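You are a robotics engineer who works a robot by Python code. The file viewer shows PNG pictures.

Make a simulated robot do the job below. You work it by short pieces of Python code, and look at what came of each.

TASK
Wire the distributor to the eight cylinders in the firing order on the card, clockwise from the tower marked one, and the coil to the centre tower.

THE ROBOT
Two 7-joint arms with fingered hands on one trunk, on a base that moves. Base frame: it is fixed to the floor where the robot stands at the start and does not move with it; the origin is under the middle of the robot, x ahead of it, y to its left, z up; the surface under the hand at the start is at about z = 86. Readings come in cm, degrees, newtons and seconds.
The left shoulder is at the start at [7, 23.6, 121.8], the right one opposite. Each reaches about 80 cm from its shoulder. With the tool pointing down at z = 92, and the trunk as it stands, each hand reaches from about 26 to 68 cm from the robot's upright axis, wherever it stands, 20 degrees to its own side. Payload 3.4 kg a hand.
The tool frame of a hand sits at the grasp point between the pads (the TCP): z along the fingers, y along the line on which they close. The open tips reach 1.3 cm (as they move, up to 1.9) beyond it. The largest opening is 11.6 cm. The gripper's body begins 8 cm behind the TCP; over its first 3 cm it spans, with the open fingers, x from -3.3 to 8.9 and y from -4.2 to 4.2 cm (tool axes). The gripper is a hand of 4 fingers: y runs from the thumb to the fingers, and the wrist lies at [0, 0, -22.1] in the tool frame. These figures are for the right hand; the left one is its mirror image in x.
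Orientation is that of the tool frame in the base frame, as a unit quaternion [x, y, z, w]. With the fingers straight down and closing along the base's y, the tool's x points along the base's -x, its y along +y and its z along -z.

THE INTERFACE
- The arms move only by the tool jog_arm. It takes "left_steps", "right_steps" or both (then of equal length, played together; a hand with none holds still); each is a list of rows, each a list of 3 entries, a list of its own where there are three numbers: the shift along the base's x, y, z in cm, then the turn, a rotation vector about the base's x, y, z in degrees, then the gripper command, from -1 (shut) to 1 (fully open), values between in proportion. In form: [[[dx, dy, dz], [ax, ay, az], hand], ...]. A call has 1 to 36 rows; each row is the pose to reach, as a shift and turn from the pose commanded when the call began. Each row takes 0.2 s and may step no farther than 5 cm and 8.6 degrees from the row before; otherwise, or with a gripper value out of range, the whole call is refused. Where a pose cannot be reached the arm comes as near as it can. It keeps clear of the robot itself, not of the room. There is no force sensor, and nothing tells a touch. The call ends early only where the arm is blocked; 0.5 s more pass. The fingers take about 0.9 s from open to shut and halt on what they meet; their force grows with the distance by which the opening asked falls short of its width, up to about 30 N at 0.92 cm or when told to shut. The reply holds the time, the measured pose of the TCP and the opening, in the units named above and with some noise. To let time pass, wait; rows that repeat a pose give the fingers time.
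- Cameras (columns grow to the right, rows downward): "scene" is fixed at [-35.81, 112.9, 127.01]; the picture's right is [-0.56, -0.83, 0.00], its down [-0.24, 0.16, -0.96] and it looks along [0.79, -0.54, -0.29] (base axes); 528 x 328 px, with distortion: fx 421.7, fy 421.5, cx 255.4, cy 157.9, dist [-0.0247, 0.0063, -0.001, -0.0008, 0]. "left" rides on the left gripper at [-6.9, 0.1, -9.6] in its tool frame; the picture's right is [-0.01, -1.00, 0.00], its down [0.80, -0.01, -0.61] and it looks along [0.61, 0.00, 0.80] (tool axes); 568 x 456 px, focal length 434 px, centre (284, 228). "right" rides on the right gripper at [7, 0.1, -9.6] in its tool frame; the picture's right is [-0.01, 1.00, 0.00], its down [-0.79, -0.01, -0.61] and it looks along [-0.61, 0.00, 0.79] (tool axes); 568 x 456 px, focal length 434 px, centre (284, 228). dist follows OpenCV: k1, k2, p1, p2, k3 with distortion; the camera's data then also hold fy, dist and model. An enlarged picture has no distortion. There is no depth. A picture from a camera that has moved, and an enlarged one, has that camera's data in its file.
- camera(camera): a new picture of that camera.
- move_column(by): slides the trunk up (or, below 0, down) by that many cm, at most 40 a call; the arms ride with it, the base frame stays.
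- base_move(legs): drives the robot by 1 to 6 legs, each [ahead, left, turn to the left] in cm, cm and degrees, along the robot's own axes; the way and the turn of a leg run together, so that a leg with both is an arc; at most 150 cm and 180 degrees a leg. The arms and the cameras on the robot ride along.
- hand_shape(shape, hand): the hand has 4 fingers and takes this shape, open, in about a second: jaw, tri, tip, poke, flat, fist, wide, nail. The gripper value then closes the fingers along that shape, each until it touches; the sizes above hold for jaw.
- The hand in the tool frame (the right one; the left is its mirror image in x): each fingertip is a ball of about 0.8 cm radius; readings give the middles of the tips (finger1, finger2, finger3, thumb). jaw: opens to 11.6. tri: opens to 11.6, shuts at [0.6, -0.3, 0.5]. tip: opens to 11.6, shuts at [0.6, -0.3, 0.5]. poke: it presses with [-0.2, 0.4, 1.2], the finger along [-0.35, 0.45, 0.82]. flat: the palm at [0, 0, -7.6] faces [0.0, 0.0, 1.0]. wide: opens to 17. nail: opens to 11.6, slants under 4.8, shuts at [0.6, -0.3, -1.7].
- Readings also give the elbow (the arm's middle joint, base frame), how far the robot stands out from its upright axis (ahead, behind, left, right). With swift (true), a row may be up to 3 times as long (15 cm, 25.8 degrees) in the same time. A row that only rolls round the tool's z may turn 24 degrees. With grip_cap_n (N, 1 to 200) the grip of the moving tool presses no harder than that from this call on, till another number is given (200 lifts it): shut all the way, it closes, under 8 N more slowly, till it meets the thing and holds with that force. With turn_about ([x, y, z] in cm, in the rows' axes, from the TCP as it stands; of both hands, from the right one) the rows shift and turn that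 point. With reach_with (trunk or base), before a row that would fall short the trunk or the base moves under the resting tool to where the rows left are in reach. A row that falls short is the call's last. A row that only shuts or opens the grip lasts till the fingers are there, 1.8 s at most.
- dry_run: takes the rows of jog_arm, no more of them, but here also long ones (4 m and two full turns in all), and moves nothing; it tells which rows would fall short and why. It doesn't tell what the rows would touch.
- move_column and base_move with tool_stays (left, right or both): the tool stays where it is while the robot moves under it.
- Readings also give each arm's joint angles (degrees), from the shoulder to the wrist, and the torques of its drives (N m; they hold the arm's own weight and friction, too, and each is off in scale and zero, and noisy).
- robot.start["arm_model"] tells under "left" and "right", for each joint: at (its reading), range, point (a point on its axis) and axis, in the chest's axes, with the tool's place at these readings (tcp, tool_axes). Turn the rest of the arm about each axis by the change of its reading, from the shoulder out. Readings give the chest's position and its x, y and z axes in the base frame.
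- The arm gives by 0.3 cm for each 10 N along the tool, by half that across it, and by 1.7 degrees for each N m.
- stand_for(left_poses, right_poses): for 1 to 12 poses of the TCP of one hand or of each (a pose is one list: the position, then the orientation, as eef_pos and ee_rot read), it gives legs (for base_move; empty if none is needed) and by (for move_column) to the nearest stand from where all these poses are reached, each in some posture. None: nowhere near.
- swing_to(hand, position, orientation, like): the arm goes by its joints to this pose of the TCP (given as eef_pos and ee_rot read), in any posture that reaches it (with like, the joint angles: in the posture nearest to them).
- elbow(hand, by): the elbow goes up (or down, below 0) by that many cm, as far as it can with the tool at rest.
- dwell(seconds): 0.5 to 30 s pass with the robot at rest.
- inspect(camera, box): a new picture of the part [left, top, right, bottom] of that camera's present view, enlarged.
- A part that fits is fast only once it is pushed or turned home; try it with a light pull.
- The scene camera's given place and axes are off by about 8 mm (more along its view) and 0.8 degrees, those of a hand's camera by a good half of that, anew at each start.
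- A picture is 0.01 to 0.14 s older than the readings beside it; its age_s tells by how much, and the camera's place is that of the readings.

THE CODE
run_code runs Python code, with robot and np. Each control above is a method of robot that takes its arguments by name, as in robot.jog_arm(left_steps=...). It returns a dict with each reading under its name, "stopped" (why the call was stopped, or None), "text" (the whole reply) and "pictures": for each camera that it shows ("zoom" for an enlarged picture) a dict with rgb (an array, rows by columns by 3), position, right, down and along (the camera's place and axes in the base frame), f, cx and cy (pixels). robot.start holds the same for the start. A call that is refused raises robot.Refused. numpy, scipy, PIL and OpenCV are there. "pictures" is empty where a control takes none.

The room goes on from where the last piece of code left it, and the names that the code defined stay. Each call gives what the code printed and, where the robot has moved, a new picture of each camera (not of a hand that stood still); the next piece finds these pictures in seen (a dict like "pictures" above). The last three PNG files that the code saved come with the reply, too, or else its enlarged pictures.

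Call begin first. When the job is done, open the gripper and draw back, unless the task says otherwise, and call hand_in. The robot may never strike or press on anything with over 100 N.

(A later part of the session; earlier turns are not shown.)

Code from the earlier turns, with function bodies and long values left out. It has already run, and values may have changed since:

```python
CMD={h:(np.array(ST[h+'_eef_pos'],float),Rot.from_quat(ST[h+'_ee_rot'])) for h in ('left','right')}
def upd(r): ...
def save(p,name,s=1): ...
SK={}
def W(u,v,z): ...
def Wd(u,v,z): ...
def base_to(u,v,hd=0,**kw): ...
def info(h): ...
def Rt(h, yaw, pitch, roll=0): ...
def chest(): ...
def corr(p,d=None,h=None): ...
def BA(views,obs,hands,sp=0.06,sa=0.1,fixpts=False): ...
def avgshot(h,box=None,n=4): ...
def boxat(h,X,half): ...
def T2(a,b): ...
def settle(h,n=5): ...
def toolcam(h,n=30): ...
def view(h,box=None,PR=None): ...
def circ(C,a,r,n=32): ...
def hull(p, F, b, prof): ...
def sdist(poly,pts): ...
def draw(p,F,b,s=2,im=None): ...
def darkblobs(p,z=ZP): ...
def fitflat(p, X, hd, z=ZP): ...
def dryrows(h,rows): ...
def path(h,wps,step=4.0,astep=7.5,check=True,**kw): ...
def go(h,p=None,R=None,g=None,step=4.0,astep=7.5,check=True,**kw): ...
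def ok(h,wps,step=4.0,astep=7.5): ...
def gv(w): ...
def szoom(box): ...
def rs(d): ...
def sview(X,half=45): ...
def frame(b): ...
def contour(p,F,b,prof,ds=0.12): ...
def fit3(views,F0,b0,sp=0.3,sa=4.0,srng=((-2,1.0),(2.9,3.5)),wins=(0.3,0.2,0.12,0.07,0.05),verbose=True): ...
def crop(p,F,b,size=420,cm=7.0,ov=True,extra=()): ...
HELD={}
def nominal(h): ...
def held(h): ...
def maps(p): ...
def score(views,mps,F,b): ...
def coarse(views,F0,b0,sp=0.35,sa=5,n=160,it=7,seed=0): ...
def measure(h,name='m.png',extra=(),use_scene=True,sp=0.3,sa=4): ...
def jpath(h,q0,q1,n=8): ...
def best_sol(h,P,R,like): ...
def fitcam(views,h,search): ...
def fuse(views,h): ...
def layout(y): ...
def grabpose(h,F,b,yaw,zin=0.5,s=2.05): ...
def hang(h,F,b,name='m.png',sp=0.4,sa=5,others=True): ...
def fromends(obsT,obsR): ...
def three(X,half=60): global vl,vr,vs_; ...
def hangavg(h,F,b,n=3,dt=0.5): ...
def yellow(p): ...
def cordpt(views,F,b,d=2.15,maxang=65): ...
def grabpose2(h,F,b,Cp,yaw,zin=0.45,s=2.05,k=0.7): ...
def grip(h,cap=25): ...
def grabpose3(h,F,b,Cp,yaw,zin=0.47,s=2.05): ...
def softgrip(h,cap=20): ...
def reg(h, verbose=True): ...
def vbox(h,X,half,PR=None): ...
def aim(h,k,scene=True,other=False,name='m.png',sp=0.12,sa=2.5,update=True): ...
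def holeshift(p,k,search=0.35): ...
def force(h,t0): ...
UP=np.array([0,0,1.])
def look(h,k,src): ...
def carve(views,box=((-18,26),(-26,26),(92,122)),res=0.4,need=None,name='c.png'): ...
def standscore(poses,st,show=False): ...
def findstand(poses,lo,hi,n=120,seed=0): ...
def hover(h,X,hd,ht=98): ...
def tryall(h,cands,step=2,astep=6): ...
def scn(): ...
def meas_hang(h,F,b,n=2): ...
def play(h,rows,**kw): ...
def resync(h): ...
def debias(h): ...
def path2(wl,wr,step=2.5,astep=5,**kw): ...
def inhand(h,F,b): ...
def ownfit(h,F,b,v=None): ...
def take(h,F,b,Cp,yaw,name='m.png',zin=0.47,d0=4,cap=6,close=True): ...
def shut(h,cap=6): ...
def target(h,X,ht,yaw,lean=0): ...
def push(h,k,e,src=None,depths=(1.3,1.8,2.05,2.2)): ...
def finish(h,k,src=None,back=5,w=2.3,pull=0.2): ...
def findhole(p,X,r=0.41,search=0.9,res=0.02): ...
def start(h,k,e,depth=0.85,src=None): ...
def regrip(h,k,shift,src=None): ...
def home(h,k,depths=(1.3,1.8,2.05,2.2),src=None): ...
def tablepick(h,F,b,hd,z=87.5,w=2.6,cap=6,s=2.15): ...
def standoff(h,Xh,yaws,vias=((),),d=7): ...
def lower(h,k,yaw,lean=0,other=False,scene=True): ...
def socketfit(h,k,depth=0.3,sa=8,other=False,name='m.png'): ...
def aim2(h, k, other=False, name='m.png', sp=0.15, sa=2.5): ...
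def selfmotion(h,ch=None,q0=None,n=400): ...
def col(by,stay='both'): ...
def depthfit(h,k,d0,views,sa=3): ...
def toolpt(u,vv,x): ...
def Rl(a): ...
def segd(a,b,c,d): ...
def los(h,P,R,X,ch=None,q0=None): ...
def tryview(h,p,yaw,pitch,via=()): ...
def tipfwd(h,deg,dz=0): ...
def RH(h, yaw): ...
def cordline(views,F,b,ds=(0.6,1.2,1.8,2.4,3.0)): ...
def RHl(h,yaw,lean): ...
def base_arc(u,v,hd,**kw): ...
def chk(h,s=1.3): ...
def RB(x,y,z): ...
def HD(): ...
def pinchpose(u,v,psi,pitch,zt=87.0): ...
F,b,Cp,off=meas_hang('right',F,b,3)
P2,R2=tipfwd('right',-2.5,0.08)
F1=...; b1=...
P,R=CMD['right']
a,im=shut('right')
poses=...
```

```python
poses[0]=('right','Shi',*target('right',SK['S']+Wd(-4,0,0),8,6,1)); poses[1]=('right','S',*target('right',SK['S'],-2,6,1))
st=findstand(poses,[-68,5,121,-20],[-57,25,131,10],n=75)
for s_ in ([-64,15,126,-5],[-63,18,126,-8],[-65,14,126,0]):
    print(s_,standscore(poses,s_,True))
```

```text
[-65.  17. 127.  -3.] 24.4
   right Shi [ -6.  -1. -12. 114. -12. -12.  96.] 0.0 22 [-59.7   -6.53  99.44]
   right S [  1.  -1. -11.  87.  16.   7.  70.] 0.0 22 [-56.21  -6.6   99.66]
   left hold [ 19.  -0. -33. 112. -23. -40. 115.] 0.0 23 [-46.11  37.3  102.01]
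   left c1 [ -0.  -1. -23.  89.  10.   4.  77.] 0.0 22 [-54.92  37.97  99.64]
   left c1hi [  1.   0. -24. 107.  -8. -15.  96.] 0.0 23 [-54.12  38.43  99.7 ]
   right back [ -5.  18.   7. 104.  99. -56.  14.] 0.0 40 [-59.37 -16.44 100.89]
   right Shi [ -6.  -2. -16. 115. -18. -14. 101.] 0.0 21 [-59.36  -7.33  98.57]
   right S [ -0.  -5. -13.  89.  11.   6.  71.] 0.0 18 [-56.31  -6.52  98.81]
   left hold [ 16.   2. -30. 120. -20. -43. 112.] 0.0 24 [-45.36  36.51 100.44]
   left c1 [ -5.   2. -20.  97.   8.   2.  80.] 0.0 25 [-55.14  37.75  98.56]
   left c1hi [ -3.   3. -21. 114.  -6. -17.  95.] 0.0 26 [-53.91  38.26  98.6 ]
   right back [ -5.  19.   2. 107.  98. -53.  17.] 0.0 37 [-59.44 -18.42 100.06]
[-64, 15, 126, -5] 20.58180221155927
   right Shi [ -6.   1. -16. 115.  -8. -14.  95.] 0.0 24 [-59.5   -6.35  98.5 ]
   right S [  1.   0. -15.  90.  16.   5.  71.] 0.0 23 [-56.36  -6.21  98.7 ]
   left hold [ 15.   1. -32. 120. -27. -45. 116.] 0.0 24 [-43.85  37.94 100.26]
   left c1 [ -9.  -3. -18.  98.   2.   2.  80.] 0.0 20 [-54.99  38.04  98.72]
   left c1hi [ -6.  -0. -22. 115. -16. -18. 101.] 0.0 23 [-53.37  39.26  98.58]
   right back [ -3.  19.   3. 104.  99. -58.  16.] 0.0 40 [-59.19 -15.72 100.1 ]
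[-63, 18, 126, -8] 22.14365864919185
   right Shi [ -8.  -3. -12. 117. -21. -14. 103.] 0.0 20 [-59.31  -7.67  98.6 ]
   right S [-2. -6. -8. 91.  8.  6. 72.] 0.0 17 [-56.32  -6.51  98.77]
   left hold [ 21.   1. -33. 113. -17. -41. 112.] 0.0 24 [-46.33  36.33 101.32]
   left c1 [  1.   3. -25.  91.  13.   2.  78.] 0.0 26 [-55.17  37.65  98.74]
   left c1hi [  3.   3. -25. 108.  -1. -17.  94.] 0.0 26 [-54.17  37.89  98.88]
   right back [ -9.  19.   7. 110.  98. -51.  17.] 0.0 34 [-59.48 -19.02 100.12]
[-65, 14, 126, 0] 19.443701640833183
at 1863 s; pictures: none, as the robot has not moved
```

```python
wl=[(W(-2,-26,127),RH('left',-10))]; wr=[(W(-1,-39,120),RH('right',42)),(W(-2,-40,126),RH('right',38))]
print(ok('left',wl,2.5,5),ok('right',wr,2.5,5))
path2(wl,wr,step=1.3,astep=3); chk('left'); chk('right'); info('left'); info('right')
three(W(0,-30,125),90)
```

```text
(True, 'every row is in reach') (True, 'every row is in reach')
own [ 2.65 -0.02  0.28] [-1.    0.02  0.06]
gap plug 2.64 gap cord 2.01 mid 0.01
own [-2.67 -0.03  0.27] [0.99 0.03 0.11]
gap plug 2.58 gap cord 2.01 mid 0.0
left tcp [ -2.01 -26.03 126.99] x [ 0.06  0.02 -1.  ] z [ 0.98 -0.17  0.06] open 0.06 J [26.7, 3.0, -31.2, 125.4, -12.1, -57.1, 110.0] elb [-39.7   -9.99 102.7 ] chest z 125.9
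right tcp [ -1.9  -40.07 125.93] x [-0.12 -0.03  0.99] z [0.78 0.61 0.11] open 0.15 J [71.2, 69.4, -75.6, 132.9, 163.9, 32.6, 3.6] elb [-32.36 -80.85 122.7 ] chest z 125.9
at 1867 s; pictures: scene, right, left, h.png
```

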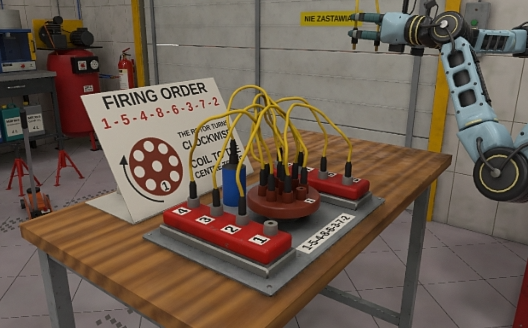

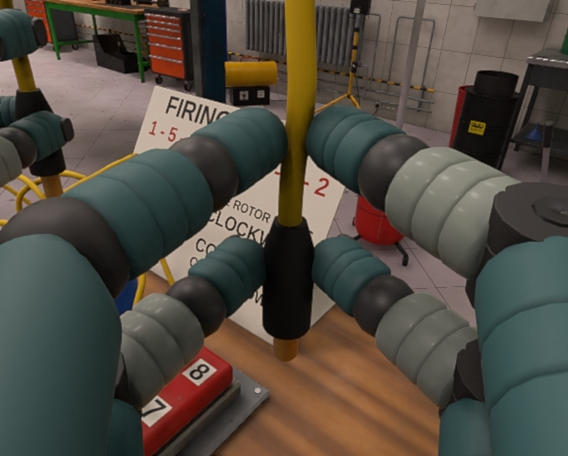

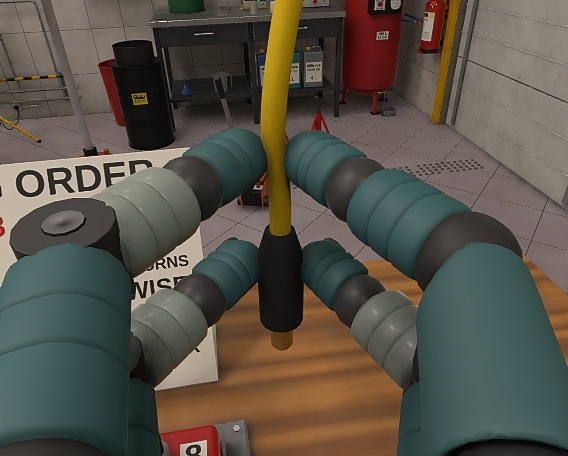

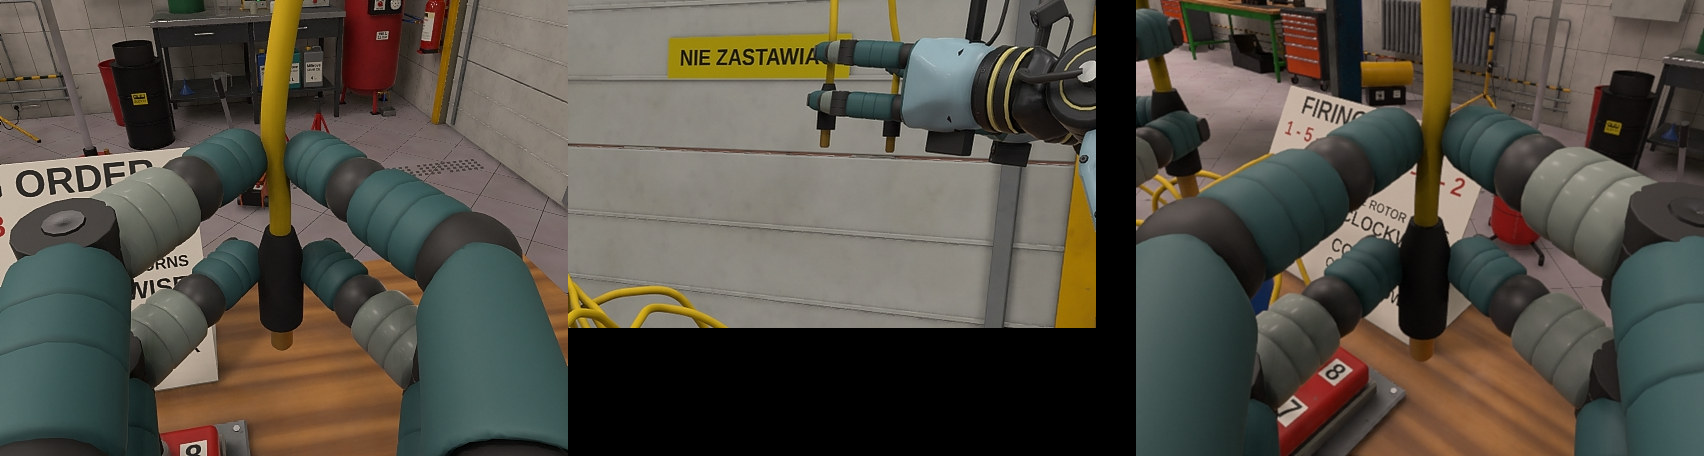

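```python
base_to(-66,-36,HD()); base_arc(-65,16,-4); chk('left'); chk('right'); info('left'); info('right')
wr=[(W(-11,-1,112),RH('right',15)),target('right',SK['S']+Wd(-5,0,0),4,6,1),target('right',SK['S'],2,6,1),target('right',SK['S'],-2.2,6,1)]
print(ok('right',wr,1.5,4)); print(ok('left',[(W(-7,13,120),RH('left',-20))],2,4))
```

```text
base [-65.7  -35.91] 8.0
base [-64.98  15.75] -4.0 None
own [ 2.65 -0.02  0.27] [-1.    0.02  0.06]
gap plug 2.64 gap cord 2.01 mid 0.01
own [-2.66 -0.03  0.26] [0.99 0.04 0.11]
gap plug 2.58 gap cord 2.01 mid 0.0
left tcp [ -8.49  13.88 126.95] x [ 0.07  0.01 -1.  ] z [ 0.93 -0.37  0.06] open 0.06 J [26.7, 3.0, -31.2, 125.4, -12.1, -57.1, 110.0] elb [-41.93  37.97 102.59] chest z 125.94
right tcp [-11.36   0.26 125.94] x [-0.13 -0.01  0.99] z [0.89 0.44 0.12] open 0.15 J [71.2, 69.4, -75.6, 132.9, 163.9, 32.7, 3.6] elb [-49.57 -33.61 122.94] chest z 125.94
(True, 'every row is in reach')
(True, 'every row is in reach')
at 1873 s; pictures: scene, right, left, 4317_zoom.png, 4320_zoom.png
```

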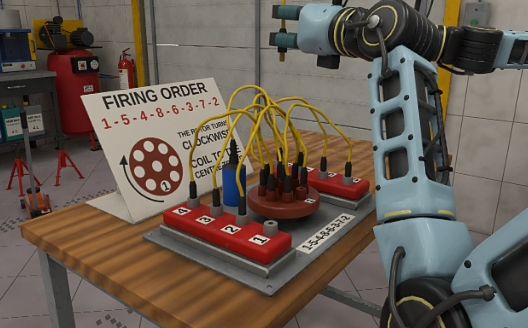

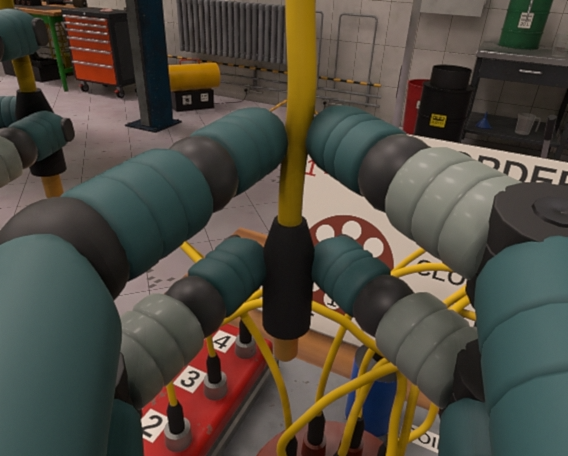

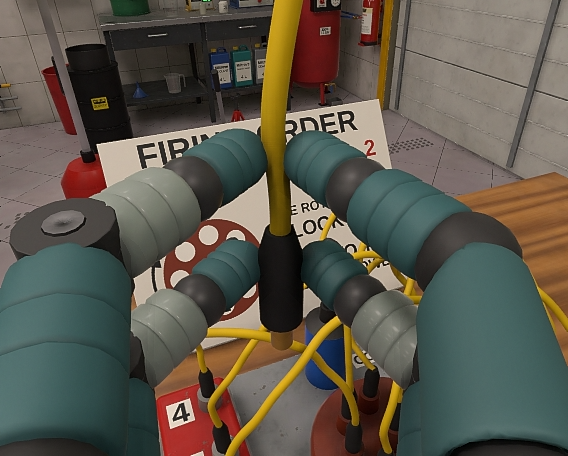

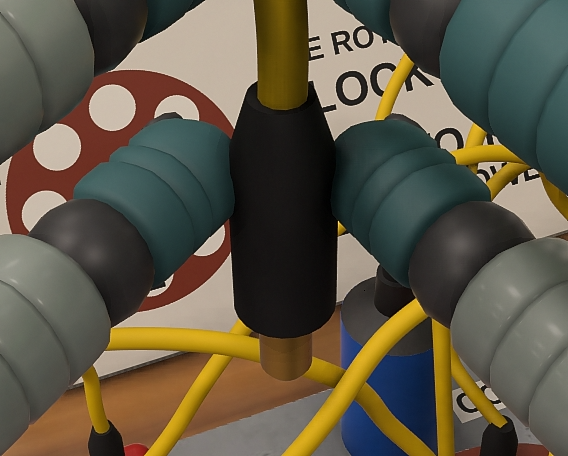

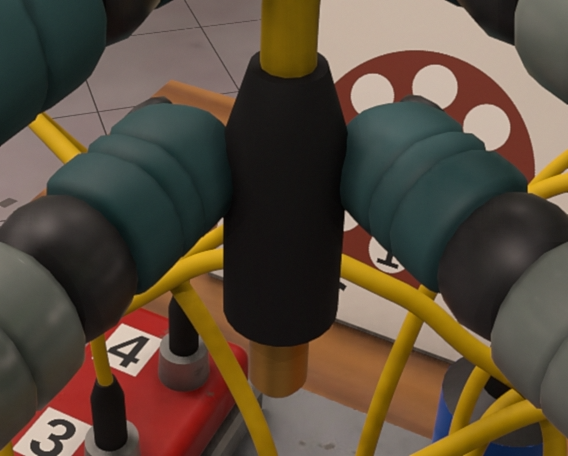

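```python
wr=[(W(-11,-0.5,114),RH('right',16)),(W(-10.5,-0.5,108),RH('right',10))]
wl=[(W(-7.5,13.5,123),RH('left',-22)),(W(-7,13,121),RH('left',-24))]
path2(wl,wr,step=1.2,astep=2.5); chk('right'); info('right')
path('right',[target('right',SK['S']+Wd(-4.5,0,0),3.5,5,1)],step=1.2,astep=2.5); chk('right'); chk('left'); info('right'); info('left')
three(W(-3,0,103),60)
```

```text
own [-2.62 -0.02  0.23] [0.99 0.02 0.1 ]
gap plug 2.58 gap cord 2.01 mid 0.0
right tcp [-10.61  -0.36 108.07] x [-0.13  0.03  0.99] z [0.98 0.17 0.12] open 0.15 J [46.2, 53.1, -83.0, 118.8, 126.9, 57.0, 16.0] elb [-47.3  -29.51 113.48] chest z 126.02
own [-2.57 -0.01  0.2 ] [0.99 0.03 0.1 ]
gap plug 2.58 gap cord 2.01 mid 0.0
own [ 2.64 -0.02  0.28] [-1.    0.03  0.04]
gap plug 2.72 gap cord 2.01 mid 0.05
right tcp [ -8.9    0.13 103.8 ] x [-0.1   0.04  0.99] z [0.99 0.09 0.09] open 0.15 J [43.2, 45.1, -83.2, 109.4, 125.3, 60.9, 16.0] elb [-46.09 -27.02 110.67] chest z 126.02
left tcp [ -7.06  13.1  120.98] x [ 0.08  0.01 -1.  ] z [ 0.91 -0.41  0.07] open 0.06 J [20.1, 6.0, -32.0, 120.0, -14.4, -43.7, 113.2] elb [-44.8   39.34 101.29] chest z 126.02
at 1879 s; pictures: scene, right, left, h.png
```

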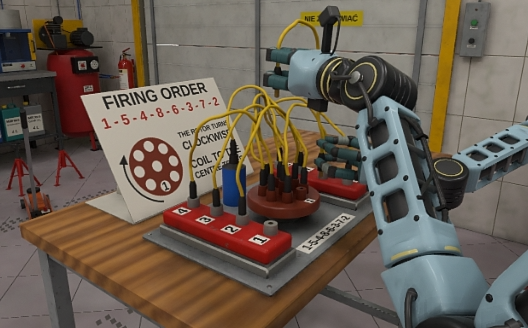

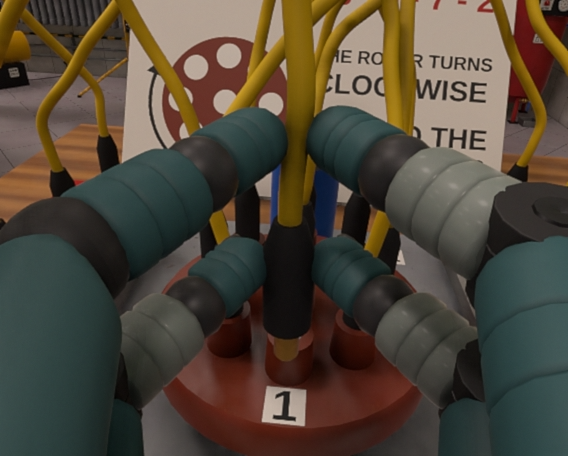

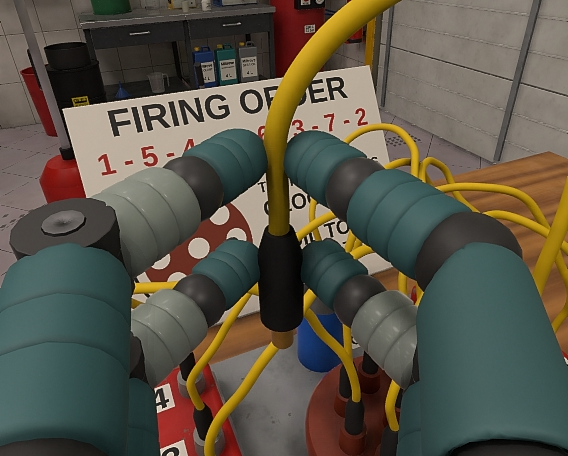

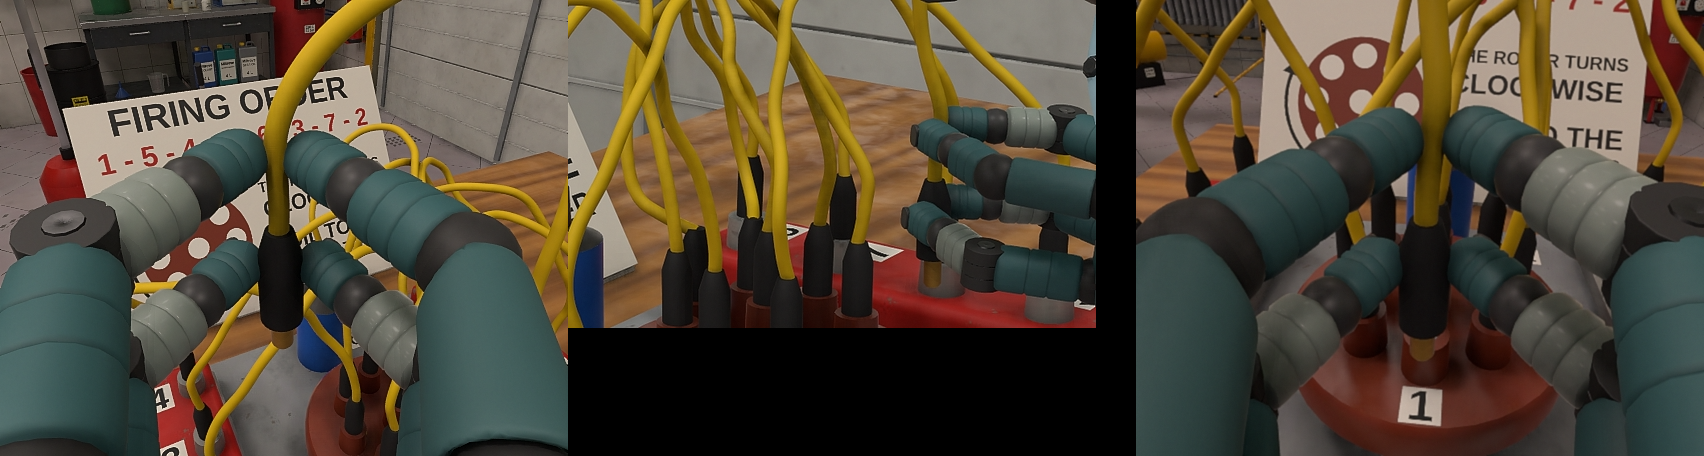

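```python
print(ok('right',[target('right',SK['S']+Wd(-2,0,0),2,1,1),target('right',SK['S'],1.8,1,1),target('right',SK['S'],-2.4,1,1)],1,3))
path('right',[target('right',SK['S']+Wd(-3,0,0),2.2,1,1),target('right',SK['S']+Wd(-1.5,0,0),2.0,1,1)],step=1,astep=2.5); debias('right')
aim('right','S',name='h.png')
path('right',[target('right',SK['S'],1.8,1,1)],step=0.6,astep=2); e,F,b=aim('right','S')
```

```text
(True, 'every row is in reach')
debias right 2 [0.07 0.09 0.08] [ 0.06 -0.11 -0.02]
right reg ['S'] [-0.07  0.04 -0.06] [0.   0.02 0.  ] res 0.1
right S score 7.2 tip-hole [-1.45  0.09  1.99] tilt [0.65 1.24] inhand [-2.   -0.04  0.33]
right reg ['S'] [-0.09 -0.04 -0.07] [-0.01  0.01 -0.  ] res 0.1
right S score 6.9 tip-hole [-0.02 -0.07  1.78] tilt [ 1.19 -0.03] inhand [-2.02  0.04  0.32]
at 1881 s; pictures: scene, right, h.png, m.png
```

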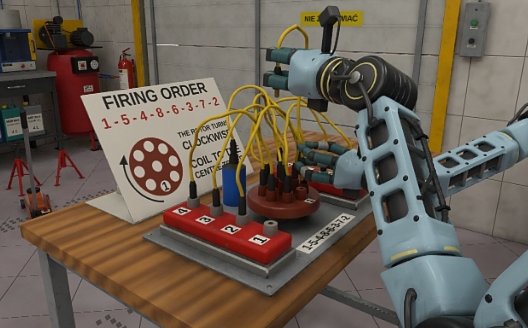

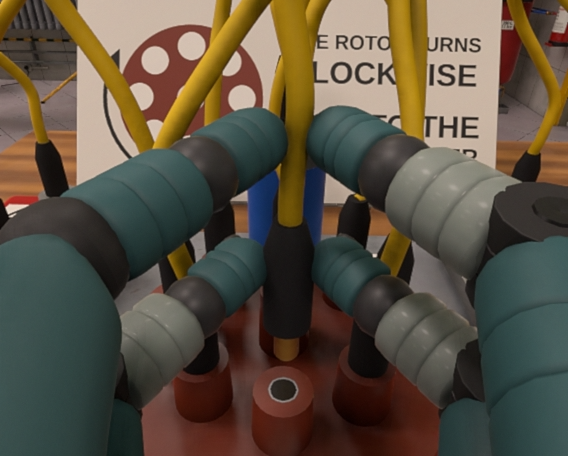

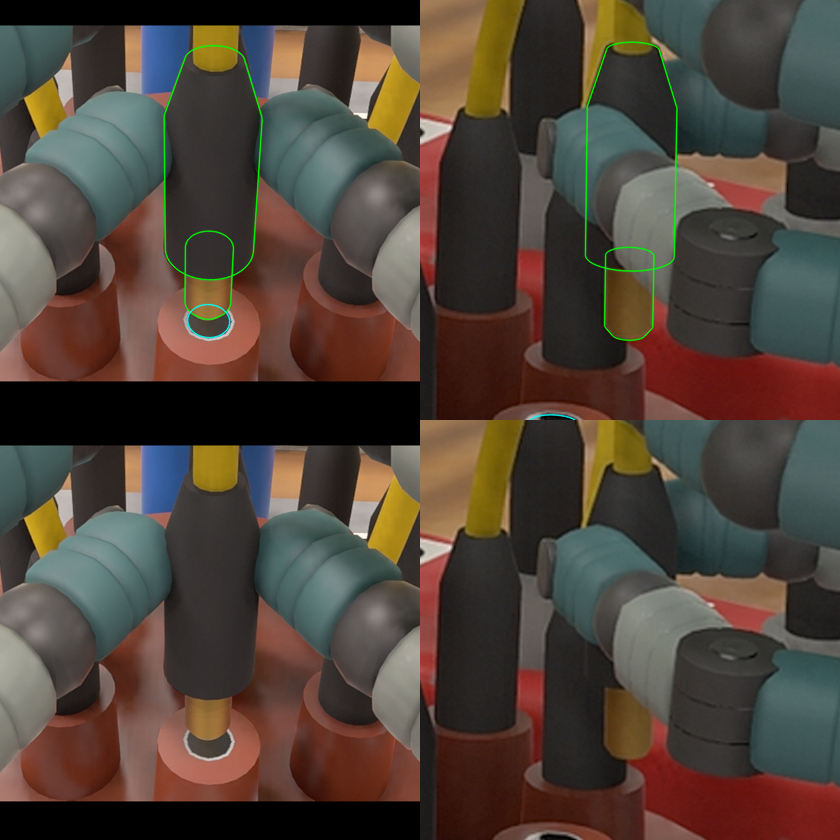

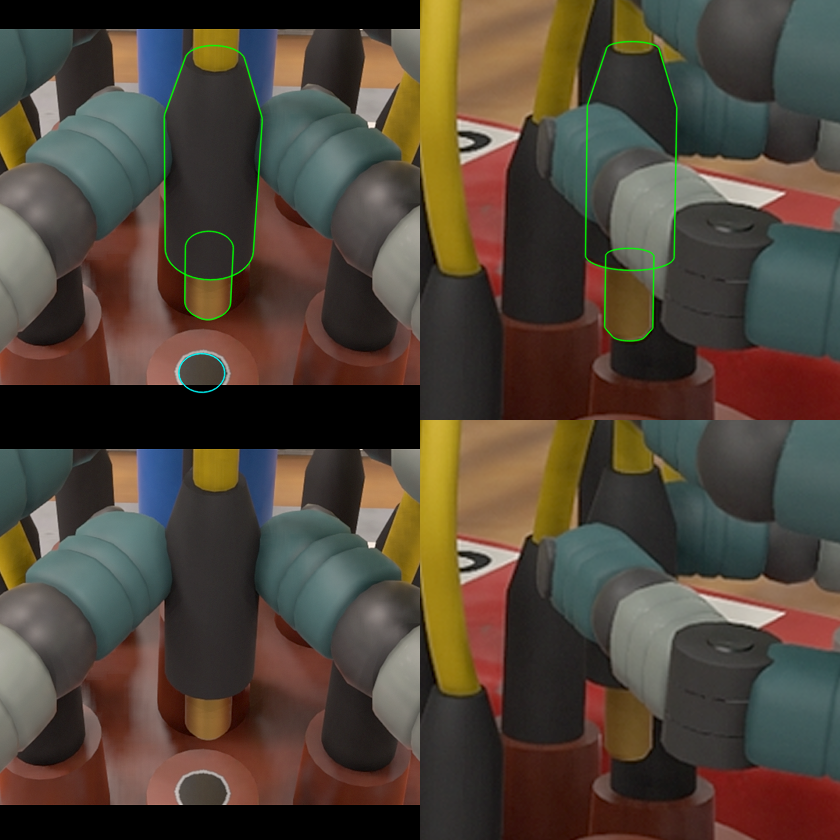

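```python
e,F,b=lower('right','S',1,1); grip('right',6)
```

```text
right reg ['S'] [-0.09 -0.04 -0.08] [-0.01  0.01 -0.  ] res 0.1
right S score 6.7 tip-hole [-0.03 -0.    1.33] tilt [0.96 0.12] inhand [-2.    0.03  0.29]
right reg: none
right S score 5.6 tip-hole [-0.04  0.01  0.35] tilt [0.25 0.88] inhand [-1.99 -0.03  0.21]
gap plug 2.58 gap cord 2.01 mid 0.0
at 1883 s; pictures: scene, right, m.png
```

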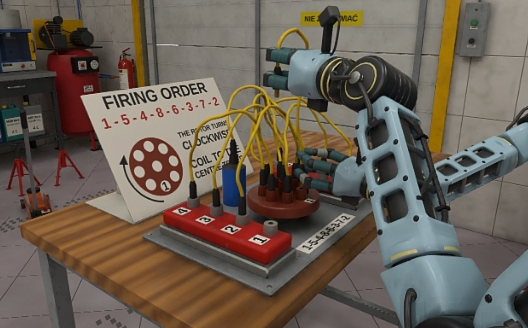

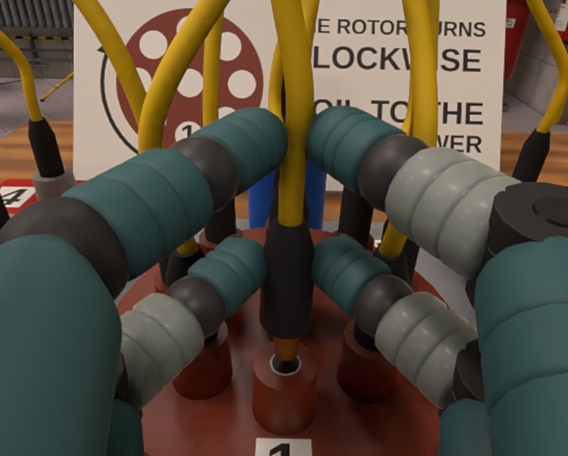

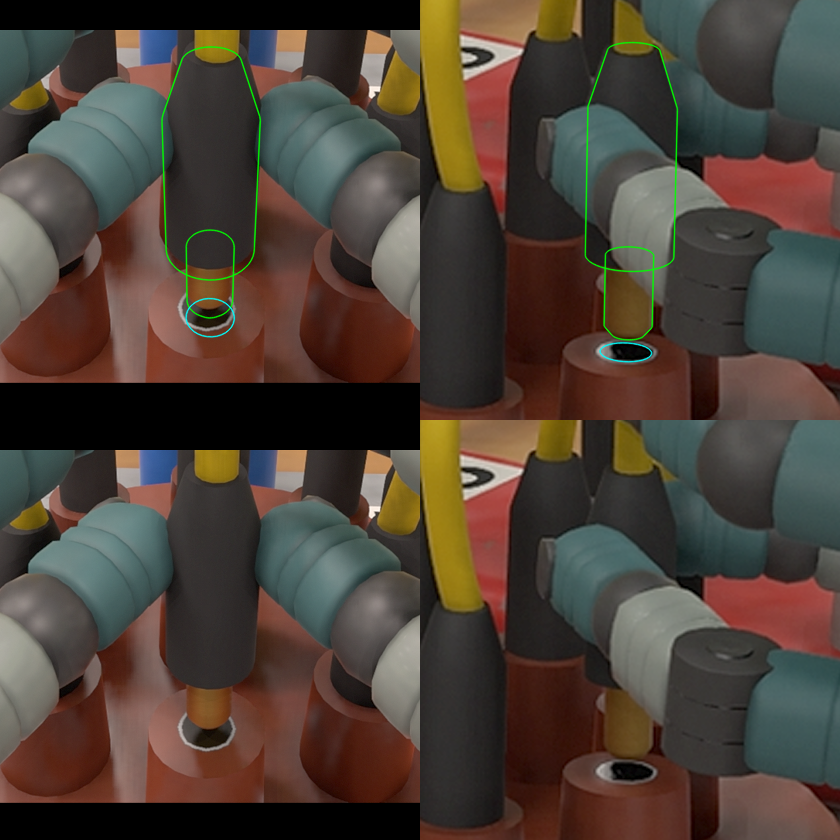

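```python
ims=start('right','S',np.array([-0.02,-0.03,0.35])); save(np.hstack(ims),'m.png'); chk('right')
```

```text
0.45 [-0.17 -0.1  -0.03] [2.2 0.5 2.9]
0.85 [-0.16  0.06 -0.09] [3.4 0.8 4. ]
own [-2.56 -0.01  0.22] [0.99 0.02 0.13]
gap plug 2.58 gap cord 2.01 mid 0.0
at 1887 s; pictures: scene, right, m.png
```

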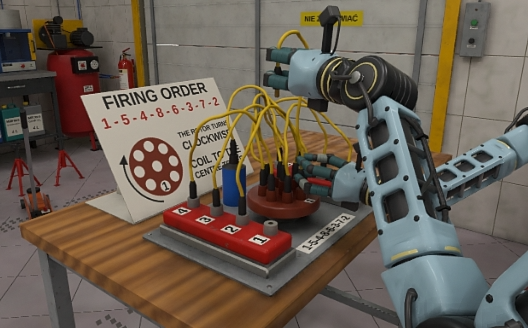

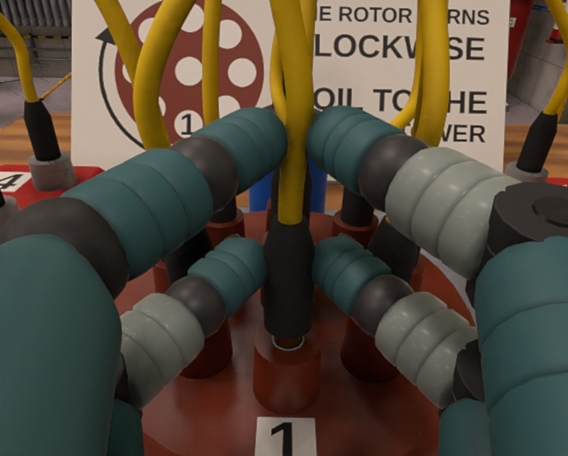

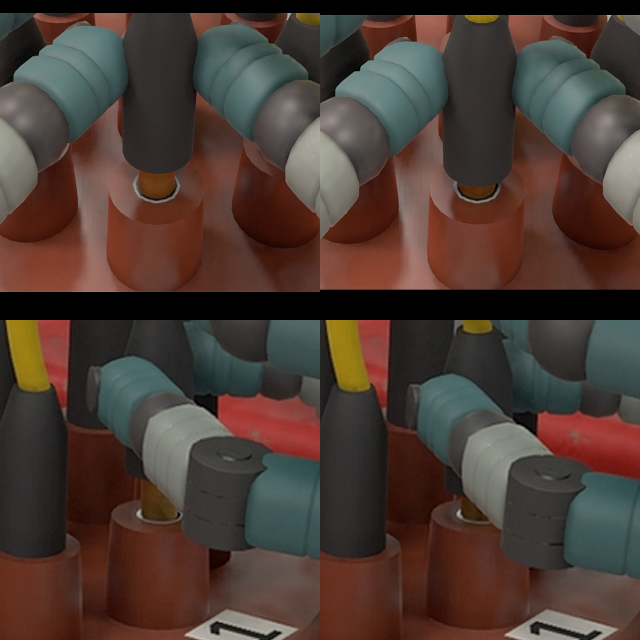

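```python
home('right','S',depths=(1.3,1.7,2.0,2.2))
```

```text
1.3 [-0.13  0.09  0.25] [ 3.4  1.6 10.5]
1.7 [-0.2   0.02  0.56] [ 5.3  2.1 14.6]
2.0 [-0.06  0.02  0.43] [ 2.3  1.8 13.6]
2.2 [-0.06  0.03  0.61] [ 3.6  1.9 16.2]
at 1890 s; pictures: scene, right, m.png
```

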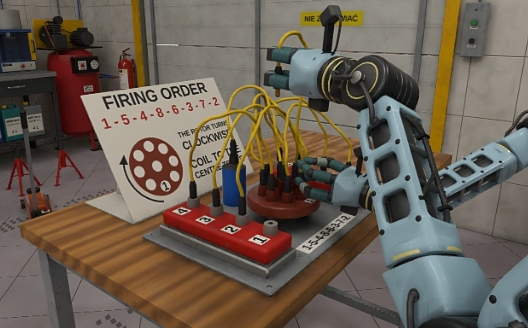

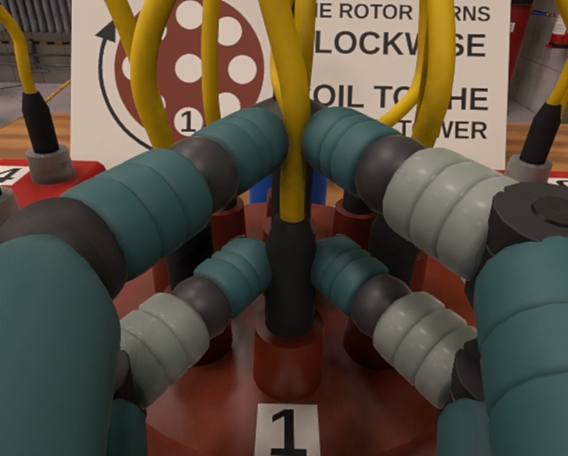

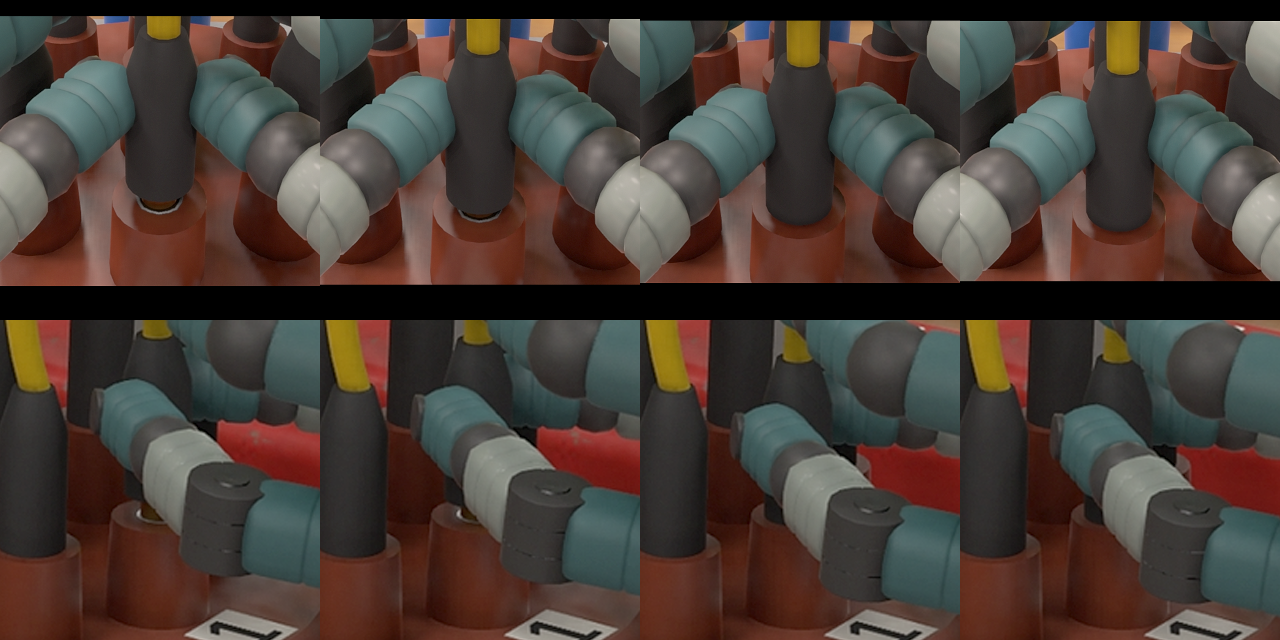

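```python
home('right','S',depths=(2.27,))
finish('right','S',back=6,w=1.95)
```

```text
2.27 [-0.06  0.04  0.66] [ 3.2  2.1 18.7]
relaxed [1.2 1.4 7. ]
pull [-0.1   0.11 -0.08] [ 1.1  0.5 -1.8]
at 1895 s; pictures: scene, right, m.png, f.png
```

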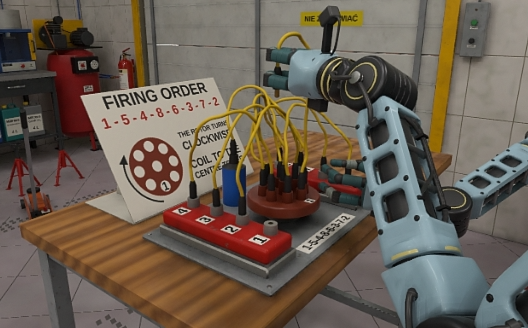

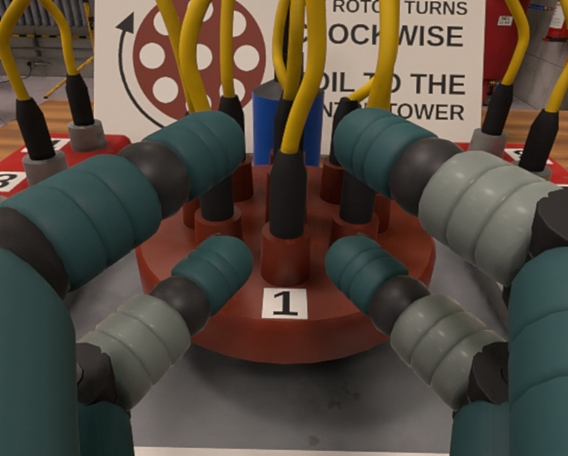

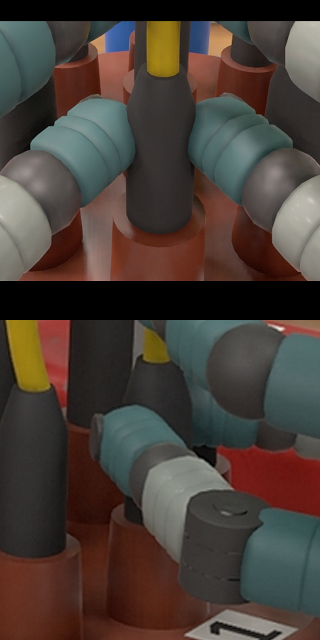

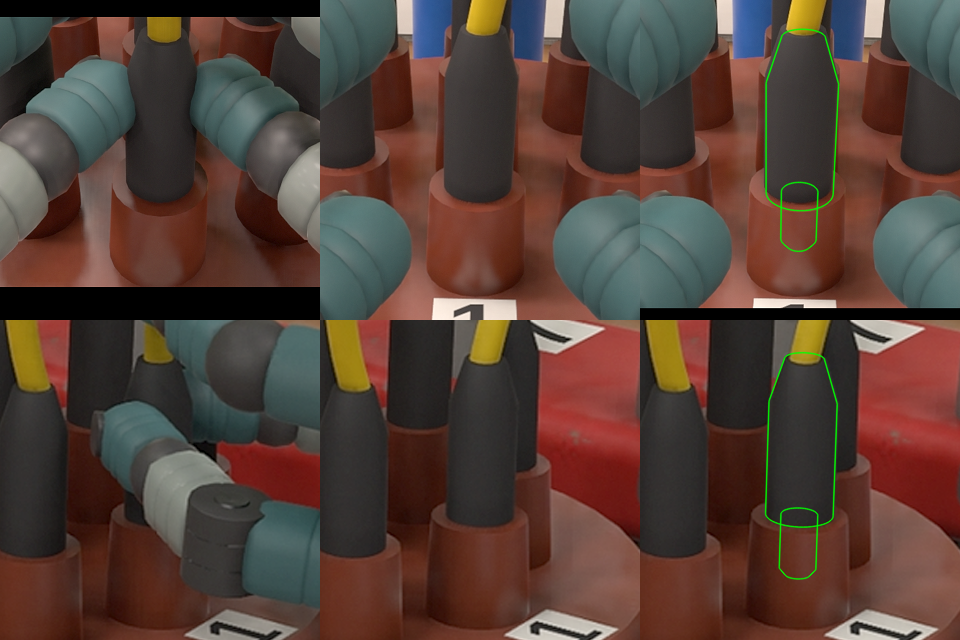

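```python
w=tryall('right',[[(W(-15,-2,101),Rt('right',15,90),gv(4)),(W(-15.5,2,102),Rt('right',y_,88),gv(5))] for y_ in (55,50,45)])
path('right',w,step=2.5,astep=5); chk('left')
w=[(W(-8.5,15,112),RH('left',-25)),target('left',SK['c1'],5,-25,1)]; print(ok('left',w,1.5,4),ok('left',w+[target('left',SK['c1'],-2.4,-25,1)],1.5,4))
path('left',w,step=1.3,astep=3); chk('left'); info('left'); info('right'); three(SK['c1']+UP*4,60)
```

```text
0 every row is in reach
own [ 2.64 -0.03  0.28] [-1.    0.04  0.04]
gap plug 2.72 gap cord 2.01 mid 0.05
(True, 'every row is in reach') (True, 'every row is in reach')
own [ 2.66 -0.03  0.31] [-1.    0.02  0.05]
gap plug 2.54 gap cord 2.01 mid -0.04
left tcp [ -7.62  15.39 104.3 ] x [ 0.06  0.01 -1.  ] z [ 0.91 -0.42  0.05] open 0.06 J [-0.3, 6.3, -25.6, 107.1, -24.2, -12.7, 116.7] elb [-53.85  40.19  98.82] chest z 126.01
right tcp [-15.47   1.96 101.98] x [0.02 0.03 1.  ] z [ 0.58  0.82 -0.03] open 4.95 J [64.8, 63.5, -103.2, 105.4, 48.4, 29.9, 105.8] elb [-48.42 -32.42 119.18] chest z 126.01
at 1903 s; pictures: scene, right, left, h.png
```

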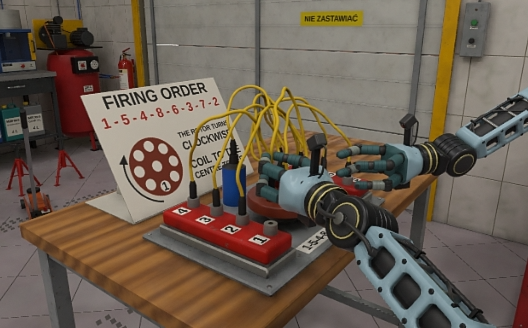

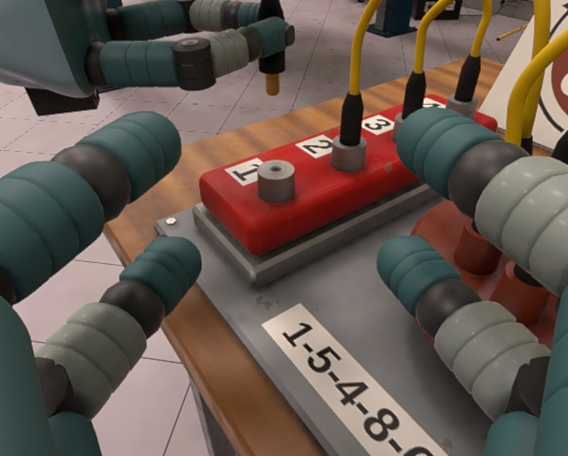

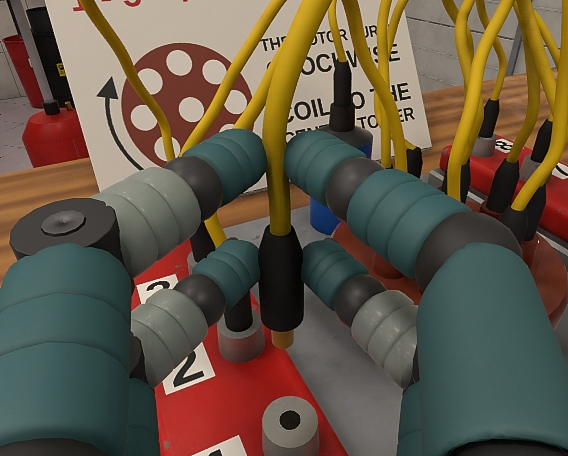

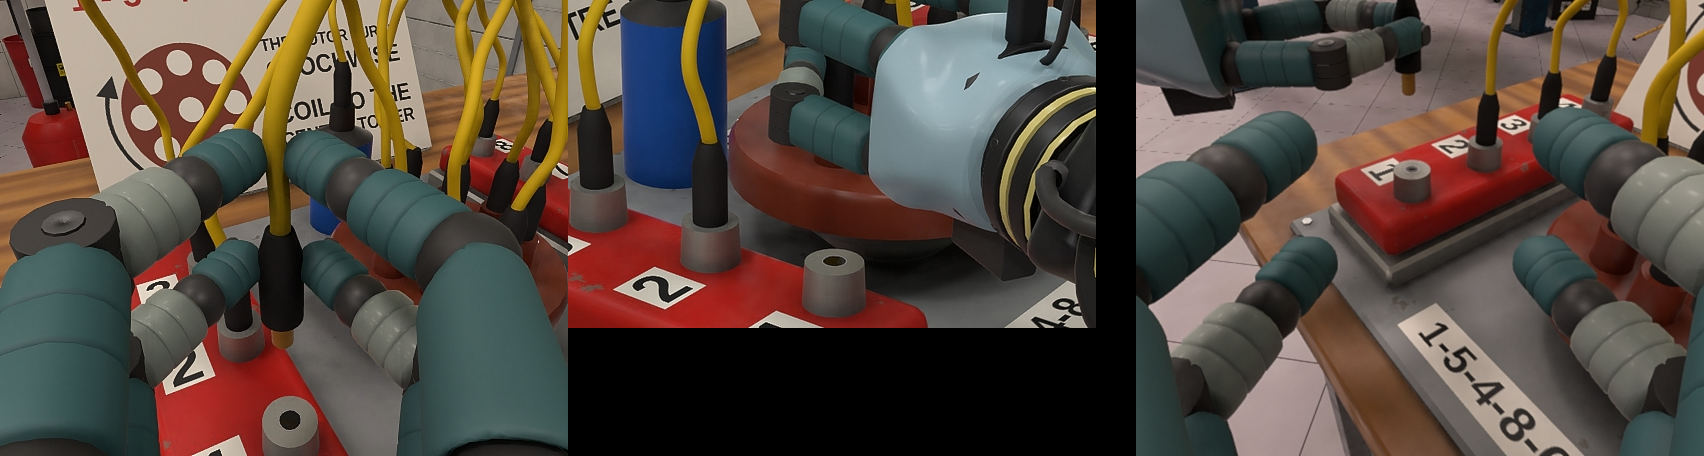

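```python
path('left',[target('left',SK['c1'],2.4,-25,1.5)],step=1,astep=3); debias('right'); debias('left')
aim('left','c1',scene=False,other=True)
e,F,b=lower('left','c1',-25,1.5,other=True,scene=False)
```

```text
debias right 7 [-0.04  0.01 -0.02] [-0.12  0.09 -0.16]
debias left 2 [-0.07  0.08  0.02] [-0.   -0.1   0.01]
left reg ['c1'] [0.05 0.04 0.02] [ 0.01 -0.01  0.  ] res 0.1
right reg: none
left c1 score 7.1 tip-hole [-0.02  0.16  2.28] tilt [ 0.18 -1.26] inhand [2.08 0.02 0.46]
left reg ['c1'] [ 0.11 -0.02  0.07] [ 0.   -0.02  0.  ] res 0.1
right reg: none
left c1 score 7.1 tip-hole [ 0.01 -0.04  1.52] tilt [ 1.06 -0.09] inhand [1.86 0.01 0.46]
left reg: none
right reg: none
left c1 score 7.7 tip-hole [-0.   -0.02  0.12] tilt [ 0.56 -0.8 ] inhand [ 2.09 -0.04  0.42]
at 1912 s; pictures: scene, left, m.png
```

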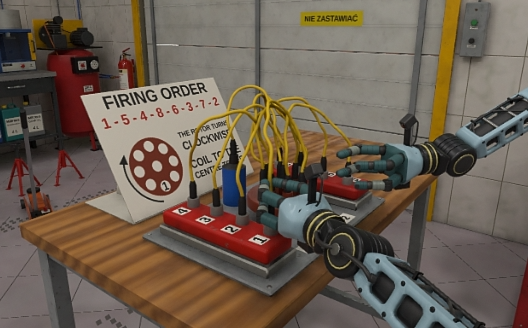

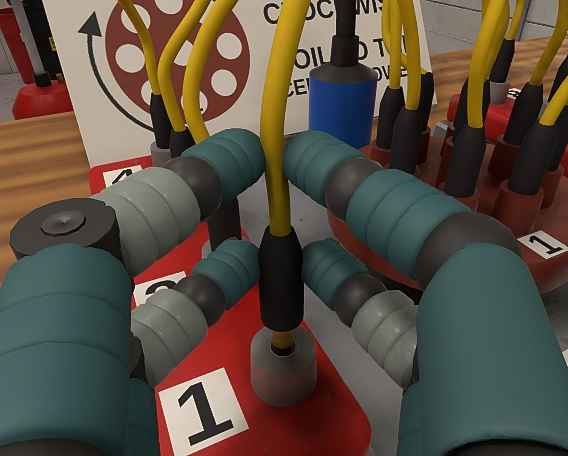

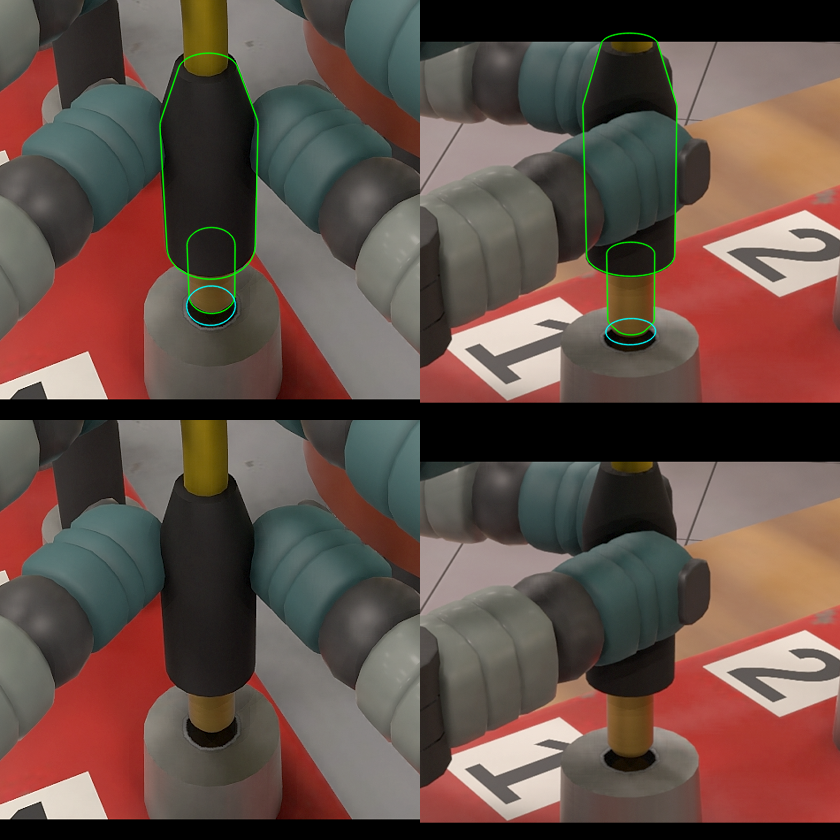

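```python
src=('left','right'); ims=start('left','c1',np.array([0.0,0.01,0.22]),src=src); save(np.hstack(ims),'m.png'); chk('left')
```

```text
0.45 [ 0.09 -0.03  0.13] [-1.5  0.2  2.4]
0.85 [ 0.05 -0.07  0.19] [ 0.8 -0.   4.3]
own [ 2.7  -0.02  0.35] [-1.    0.02  0.09]
gap plug 2.66 gap cord 1.88 mid 0.02
at 1917 s; pictures: scene, left, m.png
```

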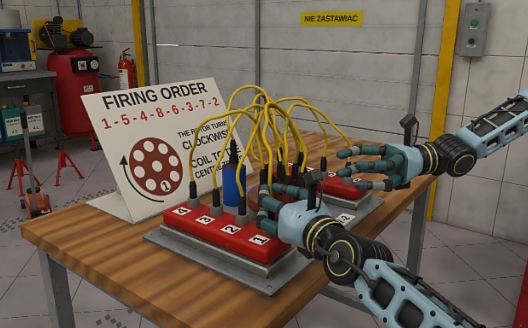

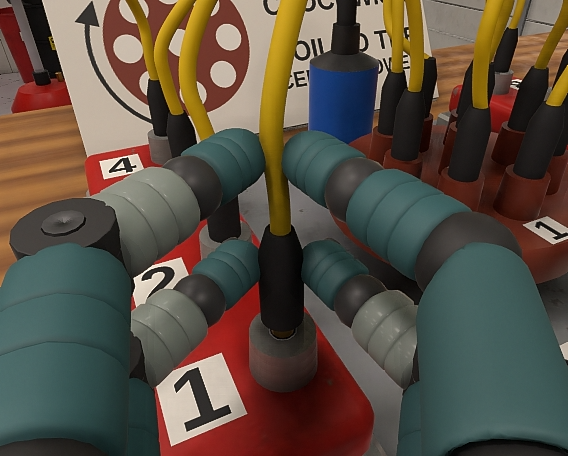

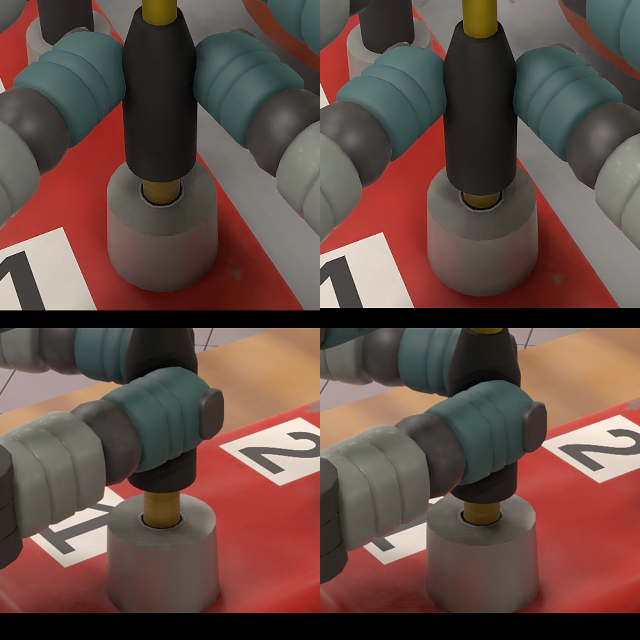

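```python
home('left','c1',depths=(1.3,1.7,2.0,2.2),src=src)
```

```text
1.3 [ 0.04 -0.02  0.44] [-1.8  0.6  8.2]
1.7 [-0.24  0.03  0.63] [-1.6  0.9 13.7]
2.0 [0.07 0.1  0.49] [ 0.7 -0.1 12.1]
2.2 [0.09 0.03 0.68] [-2.5  1.7 15.7]
at 1921 s; pictures: scene, left, m.png
```

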